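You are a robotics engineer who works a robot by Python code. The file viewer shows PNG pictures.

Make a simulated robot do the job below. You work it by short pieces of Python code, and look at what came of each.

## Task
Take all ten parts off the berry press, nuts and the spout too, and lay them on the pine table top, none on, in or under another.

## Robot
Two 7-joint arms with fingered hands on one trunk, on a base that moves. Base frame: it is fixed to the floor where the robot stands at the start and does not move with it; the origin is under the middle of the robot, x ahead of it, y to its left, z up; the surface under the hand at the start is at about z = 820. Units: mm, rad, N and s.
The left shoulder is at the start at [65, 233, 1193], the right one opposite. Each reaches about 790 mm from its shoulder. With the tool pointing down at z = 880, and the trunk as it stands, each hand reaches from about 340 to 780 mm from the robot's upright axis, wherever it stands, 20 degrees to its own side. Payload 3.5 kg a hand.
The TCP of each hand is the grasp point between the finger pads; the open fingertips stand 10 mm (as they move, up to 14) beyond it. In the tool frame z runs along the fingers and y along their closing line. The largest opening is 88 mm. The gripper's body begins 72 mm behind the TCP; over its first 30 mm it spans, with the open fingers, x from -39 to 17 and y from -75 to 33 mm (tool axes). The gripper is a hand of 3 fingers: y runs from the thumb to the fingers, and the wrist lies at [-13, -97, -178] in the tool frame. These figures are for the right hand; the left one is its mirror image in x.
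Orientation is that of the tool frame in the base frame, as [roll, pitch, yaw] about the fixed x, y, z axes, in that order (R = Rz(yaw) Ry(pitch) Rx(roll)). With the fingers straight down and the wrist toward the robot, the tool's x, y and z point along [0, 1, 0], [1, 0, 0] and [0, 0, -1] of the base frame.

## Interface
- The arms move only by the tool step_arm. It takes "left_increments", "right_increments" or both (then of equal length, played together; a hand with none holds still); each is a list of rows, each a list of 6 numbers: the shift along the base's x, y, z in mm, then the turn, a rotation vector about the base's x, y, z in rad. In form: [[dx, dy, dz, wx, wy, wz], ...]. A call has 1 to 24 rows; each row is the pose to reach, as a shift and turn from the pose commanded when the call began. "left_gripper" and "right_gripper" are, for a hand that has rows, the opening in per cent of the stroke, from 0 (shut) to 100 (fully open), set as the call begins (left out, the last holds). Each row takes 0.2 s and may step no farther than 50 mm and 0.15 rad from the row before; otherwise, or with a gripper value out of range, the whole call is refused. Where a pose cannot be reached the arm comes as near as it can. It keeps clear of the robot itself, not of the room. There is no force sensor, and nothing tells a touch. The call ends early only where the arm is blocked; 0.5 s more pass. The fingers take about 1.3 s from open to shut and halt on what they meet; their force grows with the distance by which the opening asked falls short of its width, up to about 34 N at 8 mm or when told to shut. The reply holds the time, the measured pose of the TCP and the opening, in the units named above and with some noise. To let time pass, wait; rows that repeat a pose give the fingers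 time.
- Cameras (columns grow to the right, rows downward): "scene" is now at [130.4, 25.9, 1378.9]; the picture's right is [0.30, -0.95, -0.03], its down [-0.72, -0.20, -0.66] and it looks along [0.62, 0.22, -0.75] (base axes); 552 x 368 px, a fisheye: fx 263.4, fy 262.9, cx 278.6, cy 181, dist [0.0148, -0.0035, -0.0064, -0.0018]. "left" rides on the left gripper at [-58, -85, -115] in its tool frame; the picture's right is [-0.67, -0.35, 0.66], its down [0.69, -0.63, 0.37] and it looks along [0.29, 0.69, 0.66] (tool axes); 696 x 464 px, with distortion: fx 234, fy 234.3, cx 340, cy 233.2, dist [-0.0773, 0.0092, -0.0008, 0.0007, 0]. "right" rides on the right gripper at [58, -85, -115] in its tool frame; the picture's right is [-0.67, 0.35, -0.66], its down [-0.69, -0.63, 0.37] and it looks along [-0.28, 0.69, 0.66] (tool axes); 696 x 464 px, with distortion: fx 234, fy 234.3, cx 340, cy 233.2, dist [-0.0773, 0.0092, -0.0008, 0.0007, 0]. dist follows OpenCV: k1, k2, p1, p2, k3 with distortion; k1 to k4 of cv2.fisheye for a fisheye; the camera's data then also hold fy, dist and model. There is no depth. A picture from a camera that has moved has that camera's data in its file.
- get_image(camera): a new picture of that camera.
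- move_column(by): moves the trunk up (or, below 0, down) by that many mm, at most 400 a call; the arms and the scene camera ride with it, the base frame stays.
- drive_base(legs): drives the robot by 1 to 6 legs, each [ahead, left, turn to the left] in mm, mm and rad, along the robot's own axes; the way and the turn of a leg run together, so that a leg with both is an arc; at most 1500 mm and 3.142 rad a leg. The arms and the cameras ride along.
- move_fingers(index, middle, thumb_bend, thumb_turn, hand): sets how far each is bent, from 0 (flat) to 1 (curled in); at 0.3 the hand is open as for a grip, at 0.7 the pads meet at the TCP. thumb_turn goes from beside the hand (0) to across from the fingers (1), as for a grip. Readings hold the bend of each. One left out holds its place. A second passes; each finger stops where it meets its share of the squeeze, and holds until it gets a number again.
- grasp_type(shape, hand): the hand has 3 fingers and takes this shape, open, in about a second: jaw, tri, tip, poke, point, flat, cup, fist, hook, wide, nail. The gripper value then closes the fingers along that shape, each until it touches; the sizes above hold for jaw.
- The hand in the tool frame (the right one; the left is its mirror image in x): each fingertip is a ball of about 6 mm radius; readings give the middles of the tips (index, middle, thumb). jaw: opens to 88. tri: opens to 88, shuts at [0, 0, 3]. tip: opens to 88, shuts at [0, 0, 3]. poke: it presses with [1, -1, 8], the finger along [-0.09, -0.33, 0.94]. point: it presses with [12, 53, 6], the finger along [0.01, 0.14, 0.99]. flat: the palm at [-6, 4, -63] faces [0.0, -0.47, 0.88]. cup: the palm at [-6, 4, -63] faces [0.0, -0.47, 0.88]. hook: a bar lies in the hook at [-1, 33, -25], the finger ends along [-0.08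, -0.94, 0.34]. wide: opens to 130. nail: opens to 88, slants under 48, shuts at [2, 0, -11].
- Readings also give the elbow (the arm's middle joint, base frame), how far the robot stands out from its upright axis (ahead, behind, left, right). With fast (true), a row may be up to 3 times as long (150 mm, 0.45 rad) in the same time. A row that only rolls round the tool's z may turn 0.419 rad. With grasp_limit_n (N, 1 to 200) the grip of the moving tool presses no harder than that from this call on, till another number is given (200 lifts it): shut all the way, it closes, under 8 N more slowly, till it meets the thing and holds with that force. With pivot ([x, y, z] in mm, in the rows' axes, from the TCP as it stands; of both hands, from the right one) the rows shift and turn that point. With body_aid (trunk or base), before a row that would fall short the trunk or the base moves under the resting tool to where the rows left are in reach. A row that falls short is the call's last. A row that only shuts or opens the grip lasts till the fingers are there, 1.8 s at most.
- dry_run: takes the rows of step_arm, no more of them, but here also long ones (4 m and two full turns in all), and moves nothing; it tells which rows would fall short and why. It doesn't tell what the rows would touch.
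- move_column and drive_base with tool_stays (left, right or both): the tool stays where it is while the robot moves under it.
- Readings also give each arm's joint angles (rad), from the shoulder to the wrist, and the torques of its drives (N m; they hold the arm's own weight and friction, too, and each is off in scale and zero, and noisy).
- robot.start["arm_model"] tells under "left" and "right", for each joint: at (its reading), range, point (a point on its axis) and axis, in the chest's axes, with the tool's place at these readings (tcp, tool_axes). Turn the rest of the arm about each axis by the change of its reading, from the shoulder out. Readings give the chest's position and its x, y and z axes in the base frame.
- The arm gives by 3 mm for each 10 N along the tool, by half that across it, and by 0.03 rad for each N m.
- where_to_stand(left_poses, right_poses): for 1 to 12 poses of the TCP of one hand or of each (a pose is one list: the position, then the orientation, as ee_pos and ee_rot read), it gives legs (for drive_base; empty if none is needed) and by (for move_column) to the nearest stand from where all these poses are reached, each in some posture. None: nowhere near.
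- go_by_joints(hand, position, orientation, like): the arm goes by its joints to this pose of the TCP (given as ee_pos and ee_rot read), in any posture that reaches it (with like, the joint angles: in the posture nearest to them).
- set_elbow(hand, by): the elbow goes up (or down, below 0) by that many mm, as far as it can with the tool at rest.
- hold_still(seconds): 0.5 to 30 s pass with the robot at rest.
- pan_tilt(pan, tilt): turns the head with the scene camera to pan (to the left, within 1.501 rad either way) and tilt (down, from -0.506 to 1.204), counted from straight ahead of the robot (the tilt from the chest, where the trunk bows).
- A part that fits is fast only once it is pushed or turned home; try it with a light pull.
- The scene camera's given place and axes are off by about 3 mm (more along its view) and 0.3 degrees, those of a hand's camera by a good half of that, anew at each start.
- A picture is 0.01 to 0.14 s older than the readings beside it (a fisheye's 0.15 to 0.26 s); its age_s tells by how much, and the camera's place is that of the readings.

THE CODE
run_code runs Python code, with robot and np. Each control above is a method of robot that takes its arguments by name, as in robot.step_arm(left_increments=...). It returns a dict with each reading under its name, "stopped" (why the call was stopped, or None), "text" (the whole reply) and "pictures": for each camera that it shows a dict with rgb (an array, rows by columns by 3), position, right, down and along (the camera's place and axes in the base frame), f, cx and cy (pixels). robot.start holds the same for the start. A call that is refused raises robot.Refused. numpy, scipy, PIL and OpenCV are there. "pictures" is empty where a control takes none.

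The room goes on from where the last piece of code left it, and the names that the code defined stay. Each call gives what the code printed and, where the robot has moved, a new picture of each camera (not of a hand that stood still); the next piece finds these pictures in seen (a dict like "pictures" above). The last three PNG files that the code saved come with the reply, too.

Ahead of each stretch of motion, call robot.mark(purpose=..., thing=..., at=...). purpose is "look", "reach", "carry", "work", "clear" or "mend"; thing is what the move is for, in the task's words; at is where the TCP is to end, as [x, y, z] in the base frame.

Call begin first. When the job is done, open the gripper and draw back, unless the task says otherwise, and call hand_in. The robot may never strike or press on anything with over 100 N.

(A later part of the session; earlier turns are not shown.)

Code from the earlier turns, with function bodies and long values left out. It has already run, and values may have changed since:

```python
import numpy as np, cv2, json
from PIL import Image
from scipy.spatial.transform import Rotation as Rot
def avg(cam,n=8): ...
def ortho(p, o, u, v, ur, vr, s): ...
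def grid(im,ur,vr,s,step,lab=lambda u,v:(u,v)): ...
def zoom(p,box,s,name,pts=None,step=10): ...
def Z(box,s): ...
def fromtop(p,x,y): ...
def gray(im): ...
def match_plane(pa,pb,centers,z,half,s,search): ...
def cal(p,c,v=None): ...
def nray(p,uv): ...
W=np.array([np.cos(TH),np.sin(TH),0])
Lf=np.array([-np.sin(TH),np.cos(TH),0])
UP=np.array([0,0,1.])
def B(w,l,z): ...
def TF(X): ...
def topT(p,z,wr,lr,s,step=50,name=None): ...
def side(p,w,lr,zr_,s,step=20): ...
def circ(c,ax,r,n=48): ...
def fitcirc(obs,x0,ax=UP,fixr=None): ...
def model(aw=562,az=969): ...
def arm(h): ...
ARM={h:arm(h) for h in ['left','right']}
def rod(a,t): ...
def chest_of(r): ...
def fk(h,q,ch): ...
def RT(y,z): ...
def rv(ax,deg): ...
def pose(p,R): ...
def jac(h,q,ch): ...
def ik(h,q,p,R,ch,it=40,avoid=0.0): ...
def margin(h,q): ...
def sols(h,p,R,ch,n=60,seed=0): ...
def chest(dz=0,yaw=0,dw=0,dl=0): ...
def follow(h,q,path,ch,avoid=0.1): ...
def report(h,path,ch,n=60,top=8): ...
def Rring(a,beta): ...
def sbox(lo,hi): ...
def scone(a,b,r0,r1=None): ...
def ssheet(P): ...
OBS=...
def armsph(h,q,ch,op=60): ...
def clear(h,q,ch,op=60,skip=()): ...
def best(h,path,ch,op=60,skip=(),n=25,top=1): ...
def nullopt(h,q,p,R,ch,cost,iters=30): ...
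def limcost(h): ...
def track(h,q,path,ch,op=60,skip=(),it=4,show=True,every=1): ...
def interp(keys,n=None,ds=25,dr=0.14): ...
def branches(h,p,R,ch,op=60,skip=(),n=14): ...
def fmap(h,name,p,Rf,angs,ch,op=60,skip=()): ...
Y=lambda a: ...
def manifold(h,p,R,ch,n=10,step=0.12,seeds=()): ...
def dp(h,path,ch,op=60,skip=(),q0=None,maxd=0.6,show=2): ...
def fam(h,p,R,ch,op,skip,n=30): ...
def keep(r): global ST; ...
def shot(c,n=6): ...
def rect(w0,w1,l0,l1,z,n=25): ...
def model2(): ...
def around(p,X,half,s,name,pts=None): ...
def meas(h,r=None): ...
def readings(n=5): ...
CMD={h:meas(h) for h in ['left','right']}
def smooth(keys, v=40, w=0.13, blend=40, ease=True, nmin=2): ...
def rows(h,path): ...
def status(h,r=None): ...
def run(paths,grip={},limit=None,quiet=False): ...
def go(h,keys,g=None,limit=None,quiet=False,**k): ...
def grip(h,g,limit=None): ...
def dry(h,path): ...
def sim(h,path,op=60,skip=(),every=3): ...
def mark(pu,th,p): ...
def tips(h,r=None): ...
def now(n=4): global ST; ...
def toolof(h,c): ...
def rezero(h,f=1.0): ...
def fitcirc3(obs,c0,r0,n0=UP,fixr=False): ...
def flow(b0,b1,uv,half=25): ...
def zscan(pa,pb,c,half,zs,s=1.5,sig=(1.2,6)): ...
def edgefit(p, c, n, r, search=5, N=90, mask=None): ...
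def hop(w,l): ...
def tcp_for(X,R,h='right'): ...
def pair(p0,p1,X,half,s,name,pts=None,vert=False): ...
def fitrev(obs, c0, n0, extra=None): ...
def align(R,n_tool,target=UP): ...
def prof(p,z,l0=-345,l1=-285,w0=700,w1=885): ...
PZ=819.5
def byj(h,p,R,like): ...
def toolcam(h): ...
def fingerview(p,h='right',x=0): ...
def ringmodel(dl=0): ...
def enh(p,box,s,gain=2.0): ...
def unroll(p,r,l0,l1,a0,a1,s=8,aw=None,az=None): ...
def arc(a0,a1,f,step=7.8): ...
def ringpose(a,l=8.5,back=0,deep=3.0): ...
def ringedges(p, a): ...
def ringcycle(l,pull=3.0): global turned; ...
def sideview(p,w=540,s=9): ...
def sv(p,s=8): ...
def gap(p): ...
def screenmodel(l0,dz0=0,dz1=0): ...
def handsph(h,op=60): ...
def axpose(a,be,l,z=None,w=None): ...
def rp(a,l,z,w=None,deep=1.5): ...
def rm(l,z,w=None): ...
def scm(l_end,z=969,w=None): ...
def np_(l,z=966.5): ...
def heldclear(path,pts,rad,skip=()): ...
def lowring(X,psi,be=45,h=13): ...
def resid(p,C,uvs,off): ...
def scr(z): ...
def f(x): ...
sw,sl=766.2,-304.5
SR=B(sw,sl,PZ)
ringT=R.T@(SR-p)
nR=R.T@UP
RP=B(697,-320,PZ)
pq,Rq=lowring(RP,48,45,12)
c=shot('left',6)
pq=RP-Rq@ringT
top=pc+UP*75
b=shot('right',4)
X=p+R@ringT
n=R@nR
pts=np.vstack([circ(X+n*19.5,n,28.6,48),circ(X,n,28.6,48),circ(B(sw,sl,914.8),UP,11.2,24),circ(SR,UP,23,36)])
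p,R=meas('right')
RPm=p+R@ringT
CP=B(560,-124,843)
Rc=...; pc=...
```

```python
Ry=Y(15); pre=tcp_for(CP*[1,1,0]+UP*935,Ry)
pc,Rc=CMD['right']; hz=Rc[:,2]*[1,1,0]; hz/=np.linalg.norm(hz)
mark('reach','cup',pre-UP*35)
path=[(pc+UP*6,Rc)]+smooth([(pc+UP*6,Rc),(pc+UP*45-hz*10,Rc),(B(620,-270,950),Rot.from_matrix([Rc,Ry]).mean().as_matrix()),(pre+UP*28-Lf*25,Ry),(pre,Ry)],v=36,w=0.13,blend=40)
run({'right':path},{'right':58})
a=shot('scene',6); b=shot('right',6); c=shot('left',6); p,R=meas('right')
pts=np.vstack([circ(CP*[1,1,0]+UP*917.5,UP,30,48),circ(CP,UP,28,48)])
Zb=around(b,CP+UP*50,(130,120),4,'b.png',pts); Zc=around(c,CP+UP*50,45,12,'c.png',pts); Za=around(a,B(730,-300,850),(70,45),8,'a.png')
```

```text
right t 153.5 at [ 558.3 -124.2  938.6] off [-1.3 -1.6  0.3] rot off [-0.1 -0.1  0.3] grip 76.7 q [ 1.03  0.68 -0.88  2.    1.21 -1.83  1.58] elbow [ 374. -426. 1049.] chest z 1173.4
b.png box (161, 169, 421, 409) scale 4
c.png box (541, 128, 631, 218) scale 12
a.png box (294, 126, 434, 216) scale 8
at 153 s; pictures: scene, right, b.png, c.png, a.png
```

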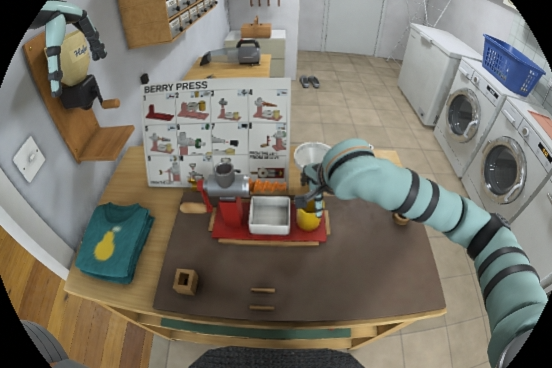

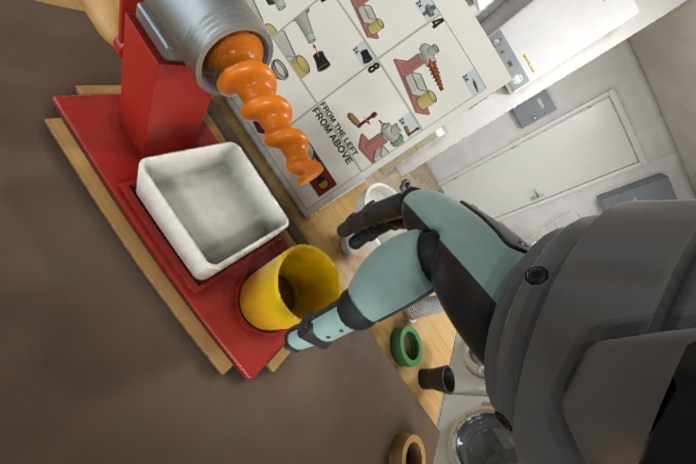

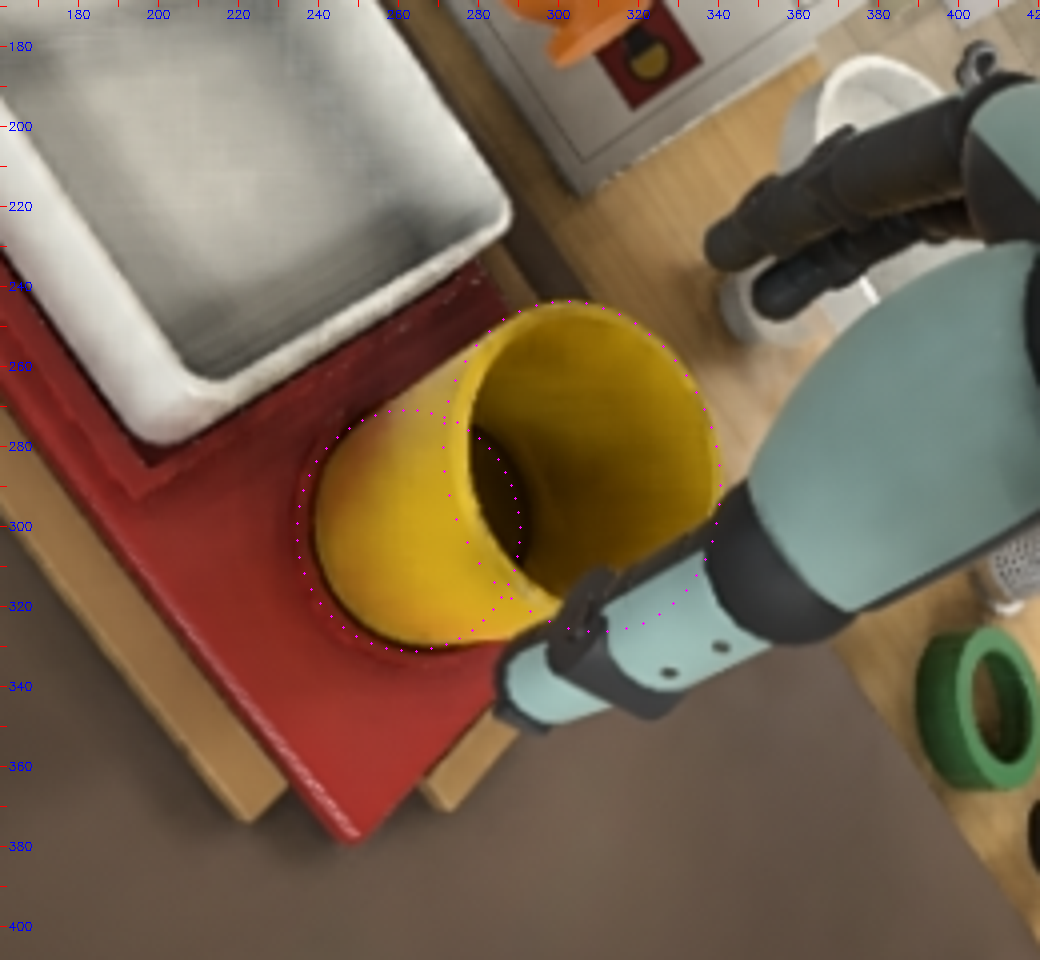

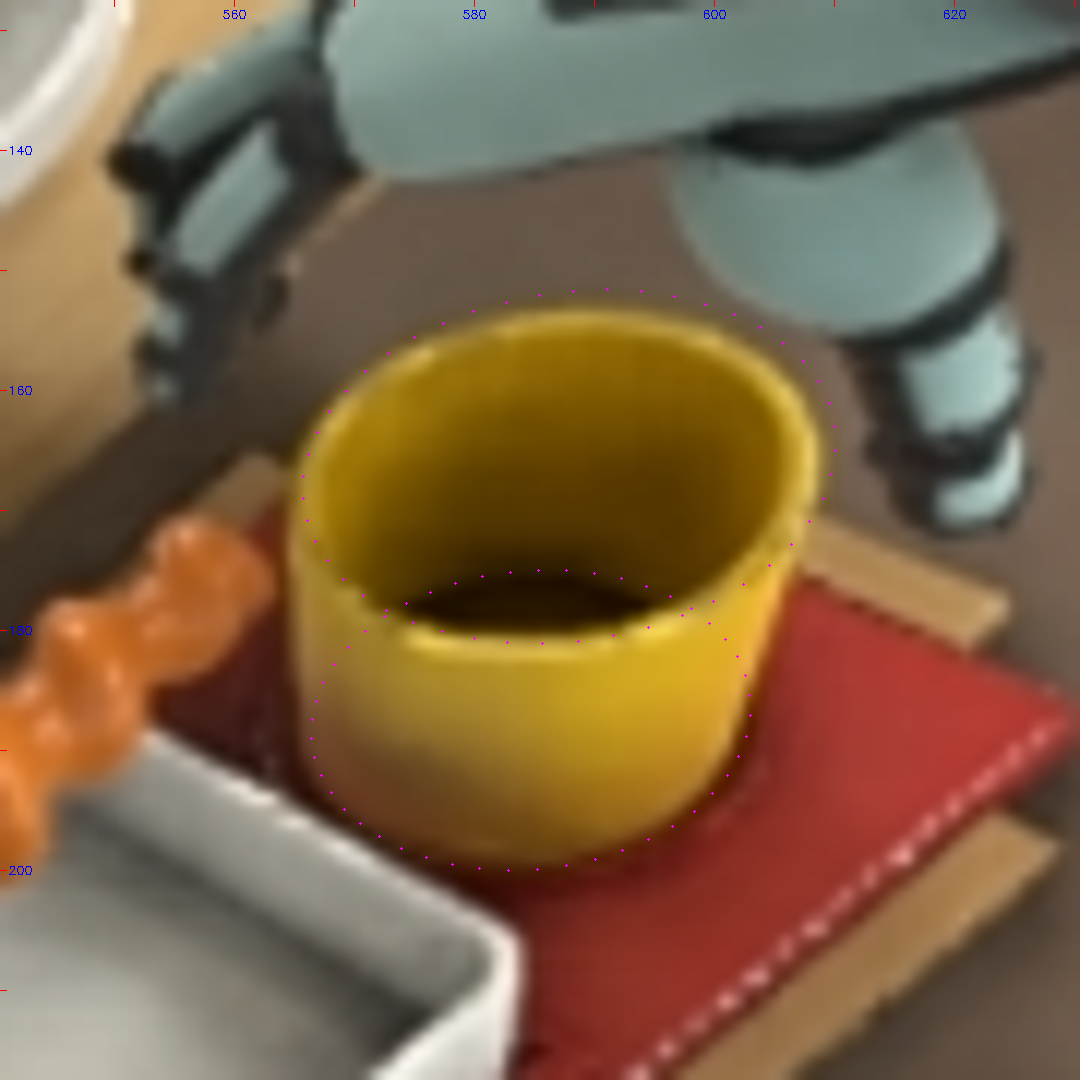

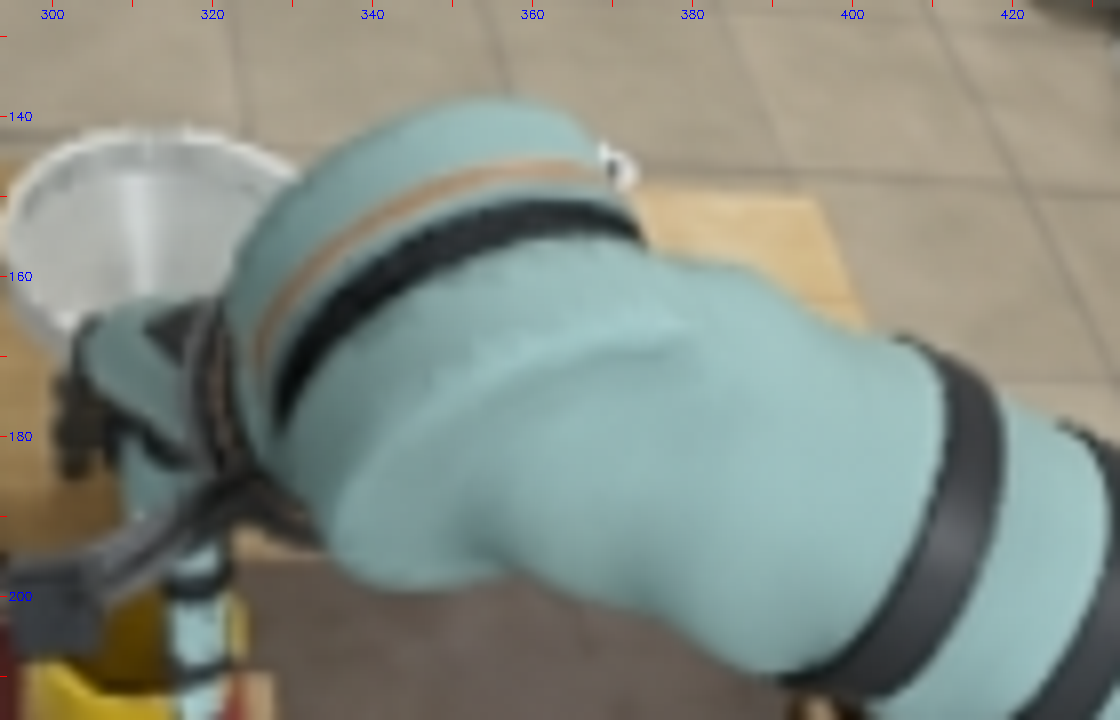

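```python
b_cup,c_cup=b,c
pg=tcp_for(B(561,-124,902),Ry)+(CMD['right'][0]-meas('right')[0])*[.5,.5,0]
go('right',[(pg,Ry)],v=16)
grip('right',0,12)
p,R=meas('right'); print(ST['right_fingertips'],[TF(p+R@np.array(t)) for t in ST['right_fingertips']])
cupT=R.T@(B(561,-124,843)-p); nC=R.T@UP
CPL=B(700,-248,PZ); Rq=Y(0); pq=CPL-Rq@cupT
pc,Rc=CMD['right']
path=smooth([(pc,Rc),(pc+UP*32,Rc),(B(600,-225,pc[2]+32),Y(10)),(pq+UP*48-W*6,Rq),(pq+UP*5,Rq)],v=32,blend=30)
Q=sim('right',path,60,skip=('cup','table'),every=2)
print(min(heldclear(path,[cupT+nC*z for z in (28,45)],30,skip=('cup','table','base','mat'))))
```

```text
right t 154.7 at [ 561.7 -121.7  906. ] off [0.5 0.1 0.7] rot off [-0.1 -0.1  0.3] grip 76.7 q [ 0.97  0.66 -0.92  1.96  1.1  -1.74  1.53] elbow [ 364. -426. 1030.] chest z 1173.4
right t 156.4 at [ 561.7 -122.   906.4] off [ 0.5 -0.2  1.1] rot off [-0.1 -0.1  0.3] grip 53.4 q [ 0.97  0.66 -0.92  1.96  1.1  -1.74  1.53] elbow [ 367. -426. 1034.] chest z 1173.4
[[5.2, 30.7, 2.5], [-8.9, 31.2, 2.2], [0.0, -33.2, 3.2]] [array([ 590. , -108.9,  903.9]), array([ 594.2, -122.4,  904.2]), array([ 529.7, -130.7,  903.2])]
[ 561. -122.  921.] [ 1.    0.66 -0.9   1.96  1.15 -1.77  1.55] m0.56  [ 371. -422. 1040.] [(32, 'auger', 23), (37, 'tray', 0)]
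[ 580. -172.  937.] [ 0.99  0.78 -0.83  1.96  1.21 -1.73  1.47] m0.55  [ 360. -456. 1056.] [(47, 'hopper', 5), (79, 'base', 5)]
[ 610. -226.  937.] [ 0.95  0.87 -0.76  1.88  1.22 -1.62  1.35] m0.63  [ 346. -480. 1064.] [(44, 'hopper', 0), (88, 'base', 0)]
[ 671. -241.  932.] [ 1.03  0.78 -0.77  1.6   1.17 -1.56  1.28] m0.91  [ 368. -452. 1067.] [(28, 'hopper', 0), (64, 'screen', 6)]
[ 700. -246.  897.] [ 1.03  0.7  -0.79  1.41  1.07 -1.43  1.21] m1.10  [ 374. -432. 1056.] [(24, 'hopper', 1), (33, 'screen', 7)]
[ 701. -246.  888.] [ 1.03  0.69 -0.8   1.39  1.05 -1.41  1.2 ] m1.09  [ 374. -430. 1052.] [(22, 'hopper', 1), (32, 'screen', 7)]
least (22, 'hopper', 1)
(6, 'hopper', 7)
at 156 s; pictures: scene, right
```

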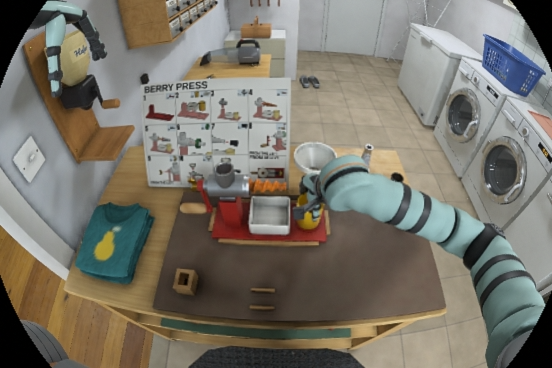

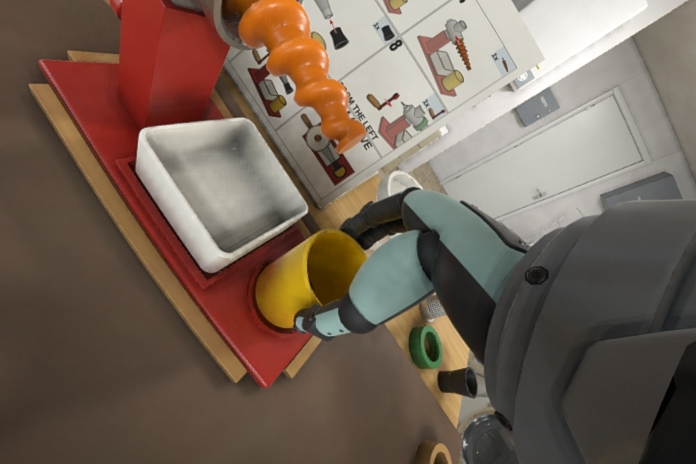

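```python
CPL=B(699,-250,PZ); pq=CPL-Rq@cupT
path=[(pc+UP*4,Rc)]+smooth([(pc+UP*4,Rc),(pc+UP*34,Rc),(B(600,-238,pc[2]+32),Y(10)),(pq+UP*50-W*12-Lf*5,Rq),(pq+UP*36-Lf*2,Rq),(pq+UP*6,Rq)],v=30,blend=24)
print(min(heldclear(path,[cupT+nC*z for z in (28,45)],30,skip=('cup','table','base','mat','tray'))), min(TF(p_+R_@cupT)[2] for p_,R_ in path[3:-3]))
mark('carry','cup',pq)
run({'right':path})
b=shot('right',5); c=shot('left',5); p,R=meas('right'); X=p+R@cupT; n=R@nC
pts=np.vstack([circ(X+n*74.5,n,29.5,48),circ(X+n*3,n,26.5,48)])
Zb=around(b,X+UP*40,(150,140),3.5,'b.png',pts); Zc=around(c,X+UP*40,60,9,'c.png',pts)
print(ST['right_fingertips'],ST['right_joint torques'],TF(X))
```

```text
(9, 'hopper', 9) 870.0
right t 159.3 at [ 700.4 -249.8  889.6] off [ 0.1 -1.4  0.7] rot off [-0.3  0.1 -0.2] grip 53.6 q [ 1.02  0.71 -0.79  1.42  1.06 -1.43  1.2 ] elbow [ 372. -437. 1053.] chest z 1173.4
b.png box (158, 147, 458, 427) scale 3.5
c.png box (508, 48, 628, 168) scale 9
[[5.2, 30.7, 2.5], [-9.3, 31.5, 3.3], [0.0, -33.2, 3.2]] [13.43, 5.13, 6.14, 2.65, -0.32, 0.08, -0.01] [ 699.  -251.8  826.2]
at 159 s; pictures: scene, right, b.png, c.png
```

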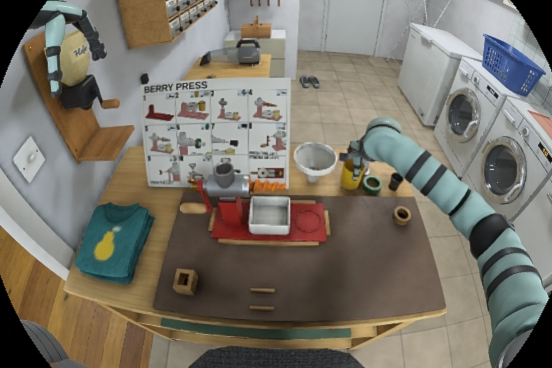

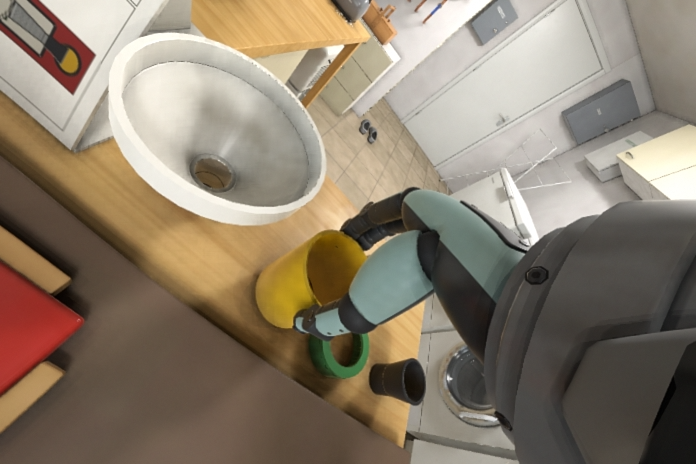

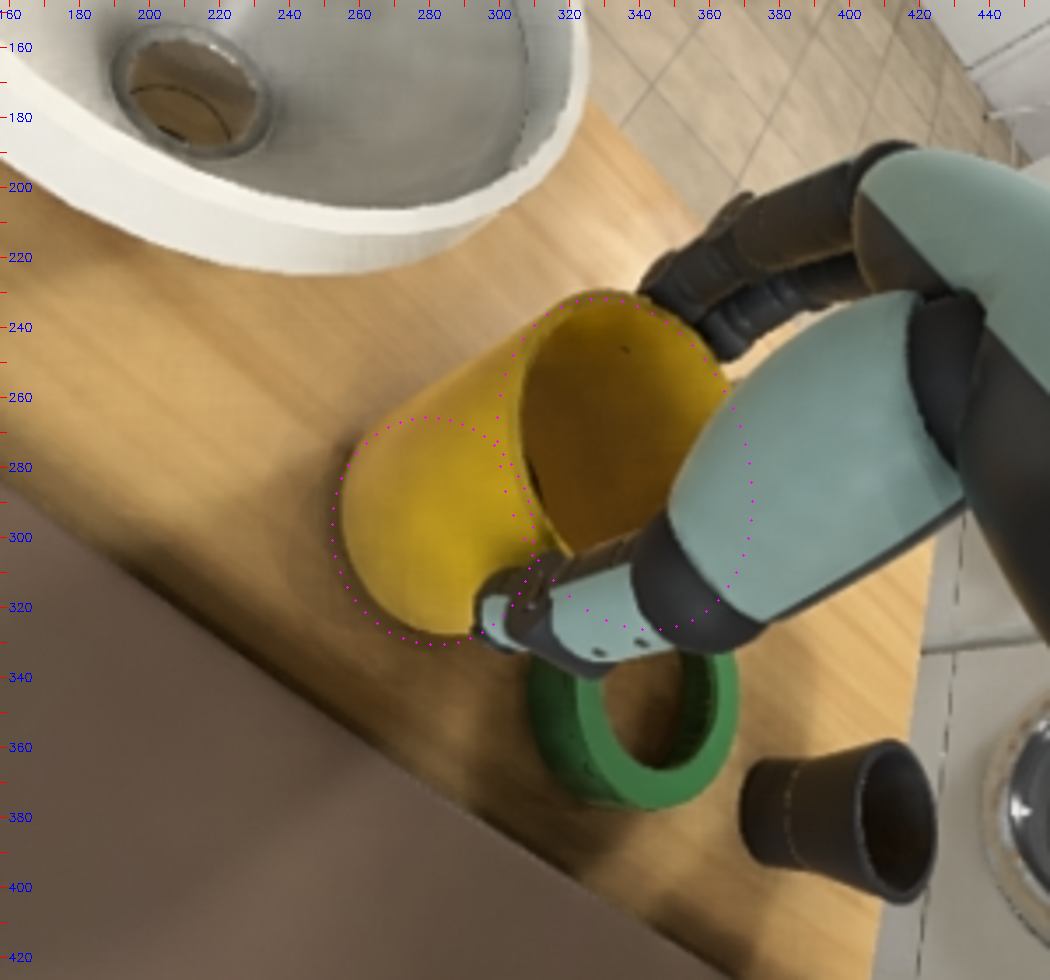

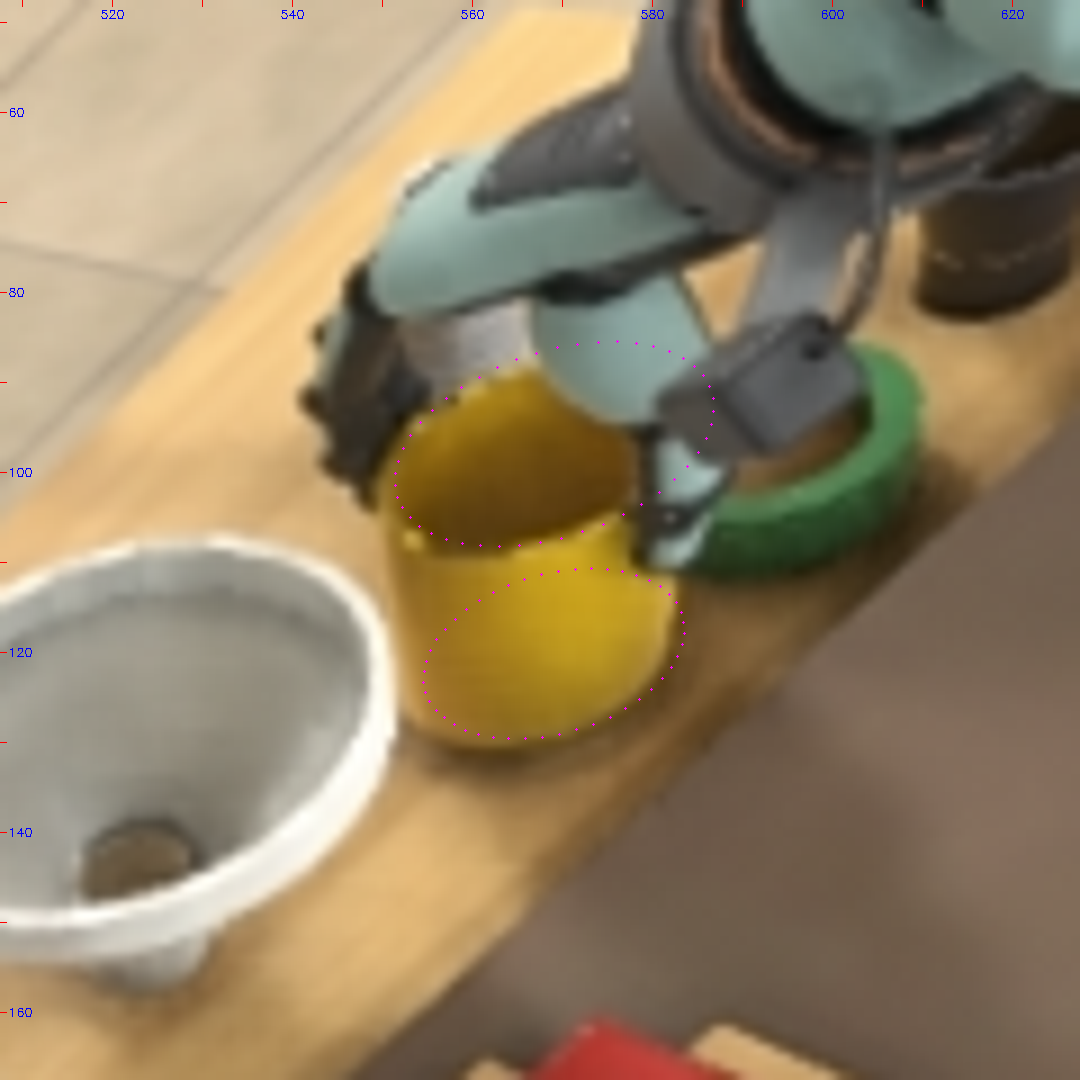

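```python
pc,Rc=CMD['right']
go('right',[(pc-UP*8+Lf*1.5,Rc)],v=4); print(ST['right_joint torques'],ST['right_fingertips'])
b2=shot('right',5); p,R=meas('right'); X=p+R@cupT; print(TF(X))
Zb=around(b2,X+UP*20,(80,70),6,'b.png')
```

```text
right t 160.4 at [ 699.7 -246.6  881.9] off [-0.6  0.2  1. ] rot off [-0.3  0.  -0.2] grip 51.3 q [ 1.01  0.7  -0.79  1.41  1.03 -1.41  1.2 ] elbow [ 373. -433. 1052.] chest z 1173.4
[13.59, 4.52, 6.39, 2.59, -0.26, 0.24, -0.04] [[5.2, 30.7, 2.5], [-9.3, 31.5, 3.3], [-1.1, -34.0, 1.5]]
[ 698.4 -248.6  818.5]
b.png box (212, 223, 372, 363) scale 6
at 160 s; pictures: scene, right, b.png
```

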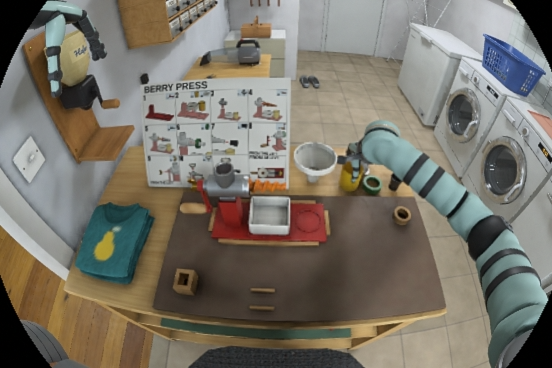

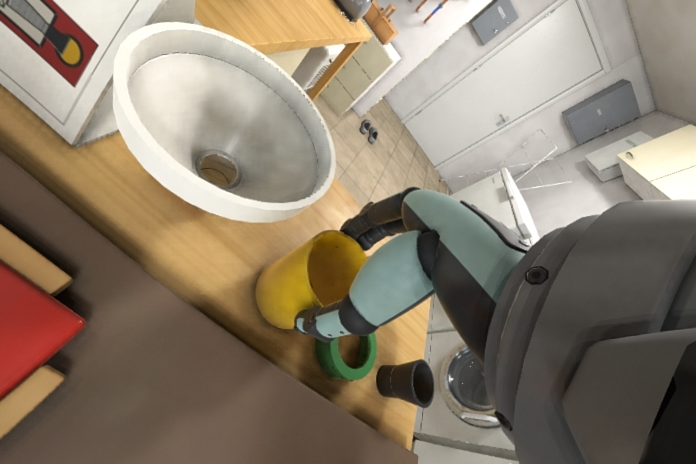

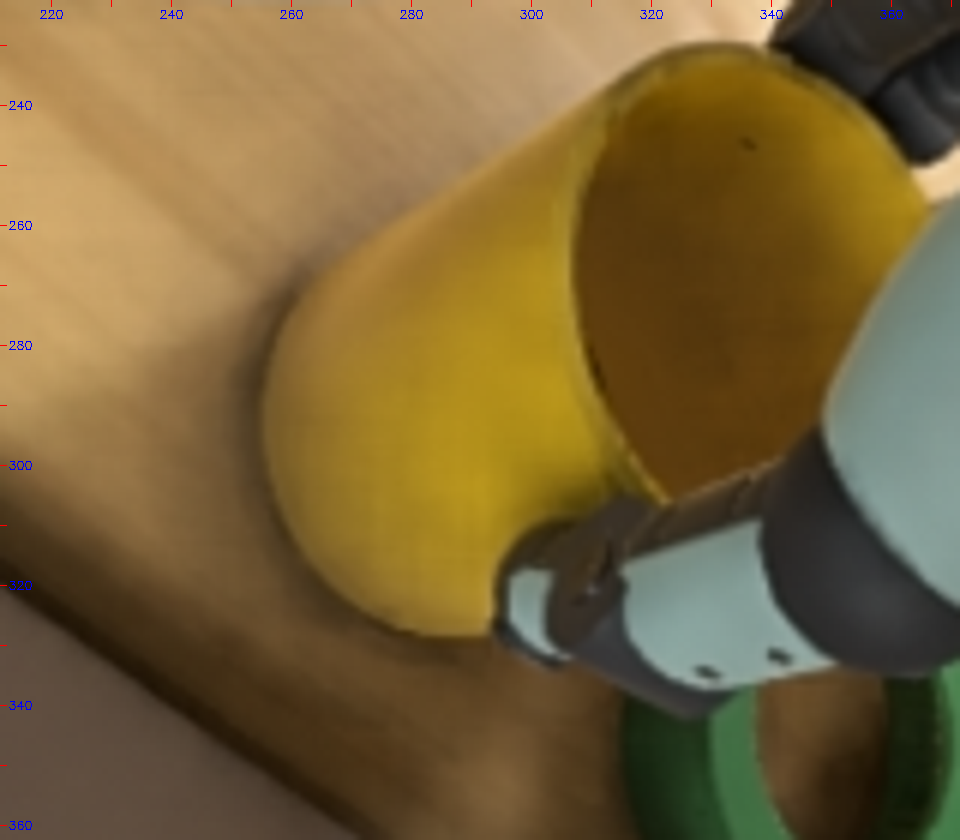

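```python
CPm=X.copy()
OBS['cup']=scone((*TF(CPm)[:2],PZ),(*TF(CPm)[:2],895),27,30)
pc,Rc=CMD['right']; park=B(590,-330,1075)
mark('clear','cup',park)
grip('right',56)
path=[(pc+UP*8,Rc)]+smooth([(pc+UP*8,Rc),(pc+UP*70-W*4,Rc),(park,Y(10))],v=40,blend=50)
print(min(clear('right',q,chest_of(ST),73,('table',))[0] for q in follow('right',np.array(ST['right_joint angles']),path,chest_of(ST))[0]))
run({'right':path})
a=shot('scene',8); c=shot('left',8); b=shot('right',6)
zoom(a,(60,130,300,330),4.5,'a.png'); zoom(c,(0,0,696,464),1.5,'c.png'); zoom(a,(270,120,430,230),6,'a2.png')
```

```text
right t 161.6 at [ 699.6 -246.6  882.1] off [-0.6  0.3  1.2] rot off [-0.3  0.  -0.2] grip 72.2 q [ 1.01  0.7  -0.79  1.41  1.04 -1.41  1.2 ] elbow [ 373. -433. 1052.] chest z 1173.4
(4, 'cup', 10)
right t 163.9 at [ 590.1 -331.2 1075.6] off [ 0.1 -1.2  0.6] rot off [-0.  -0.3  0.1] grip 72.6 q [ 1.01  1.24 -0.5   1.96  1.71 -1.71  1.18] elbow [ 298. -546. 1153.] chest z 1172.4
at 164 s; pictures: scene, right, a.png, c.png, a2.png
```

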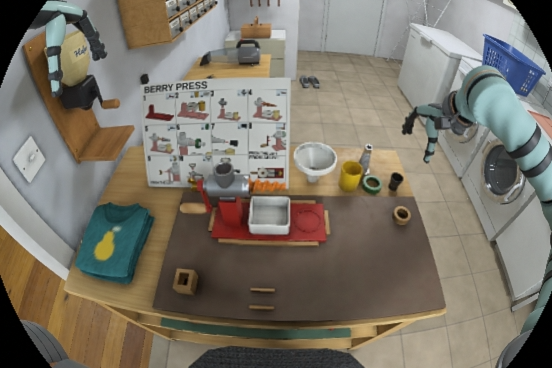

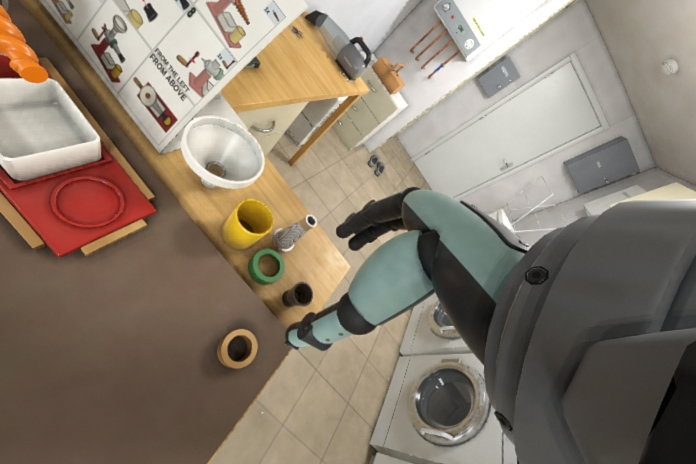

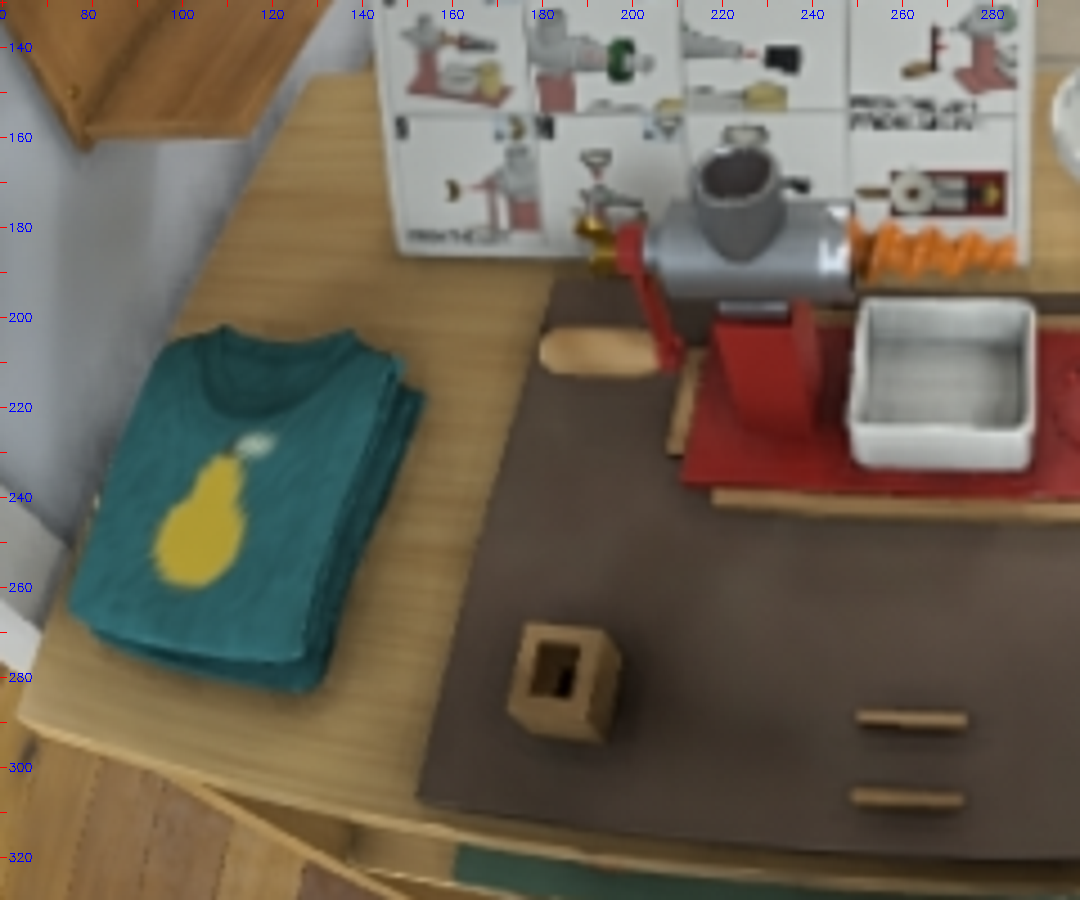

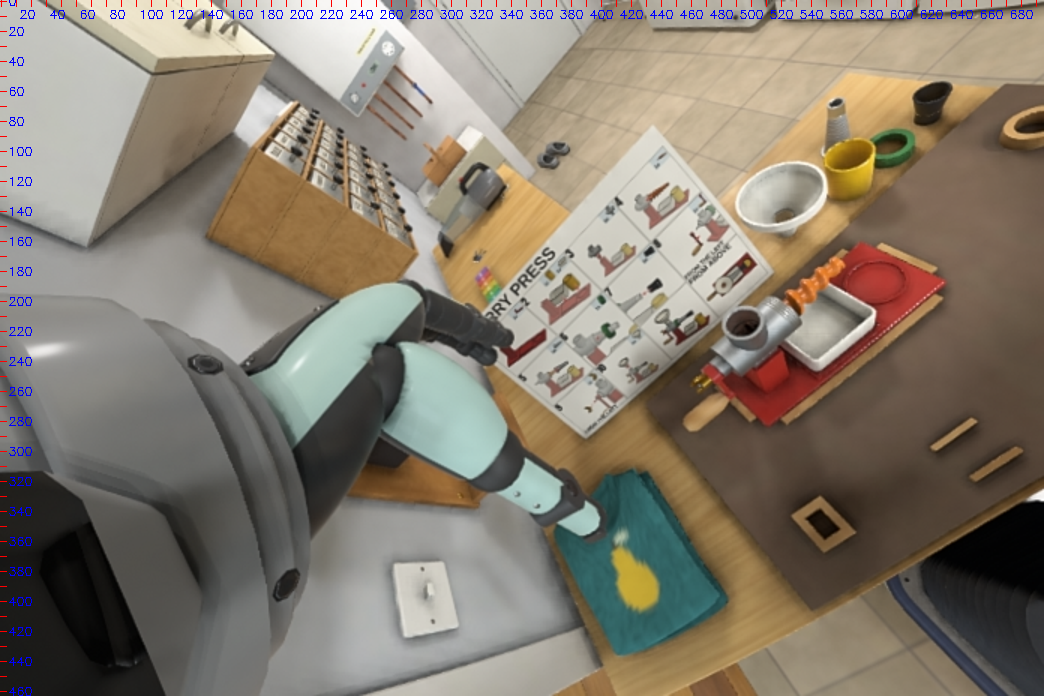

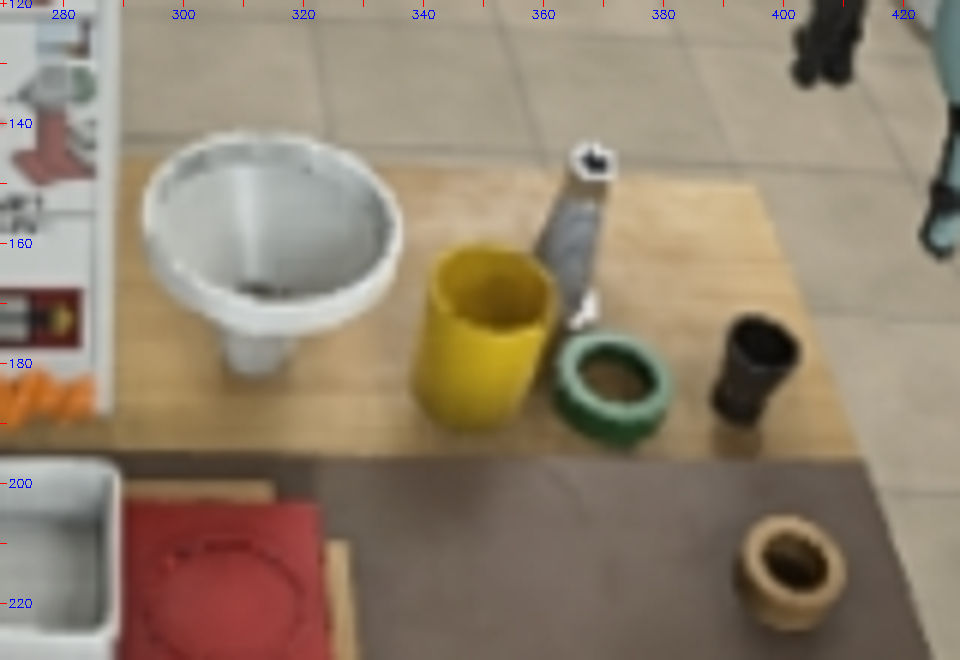

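```python
i1=topT(a,PZ,(300,880),(100,520),1.25); i2=topT(c,PZ,(300,880),(100,520),1.25)
Image.fromarray(np.hstack([i1,i2])).save('t.png')
Za=around(a,B(562,125,960),28,18,'a.png'); Zc=around(c,B(562,125,950),34,15,'c.png')
print(ARM['left']['lim'].round(2).tolist())
```

```text
a.png box (167, 159, 223, 215) scale 18
c.png box (437, 221, 505, 289) scale 15
[[-1.15, 2.97], [-0.4, 2.57], [-2.57, 2.57], [0.03, 2.51], [-2.86, 2.86], [-2.86, 2.86], [-3.0, 3.0]]
at 164 s; pictures: t.png, a.png, c.png
```

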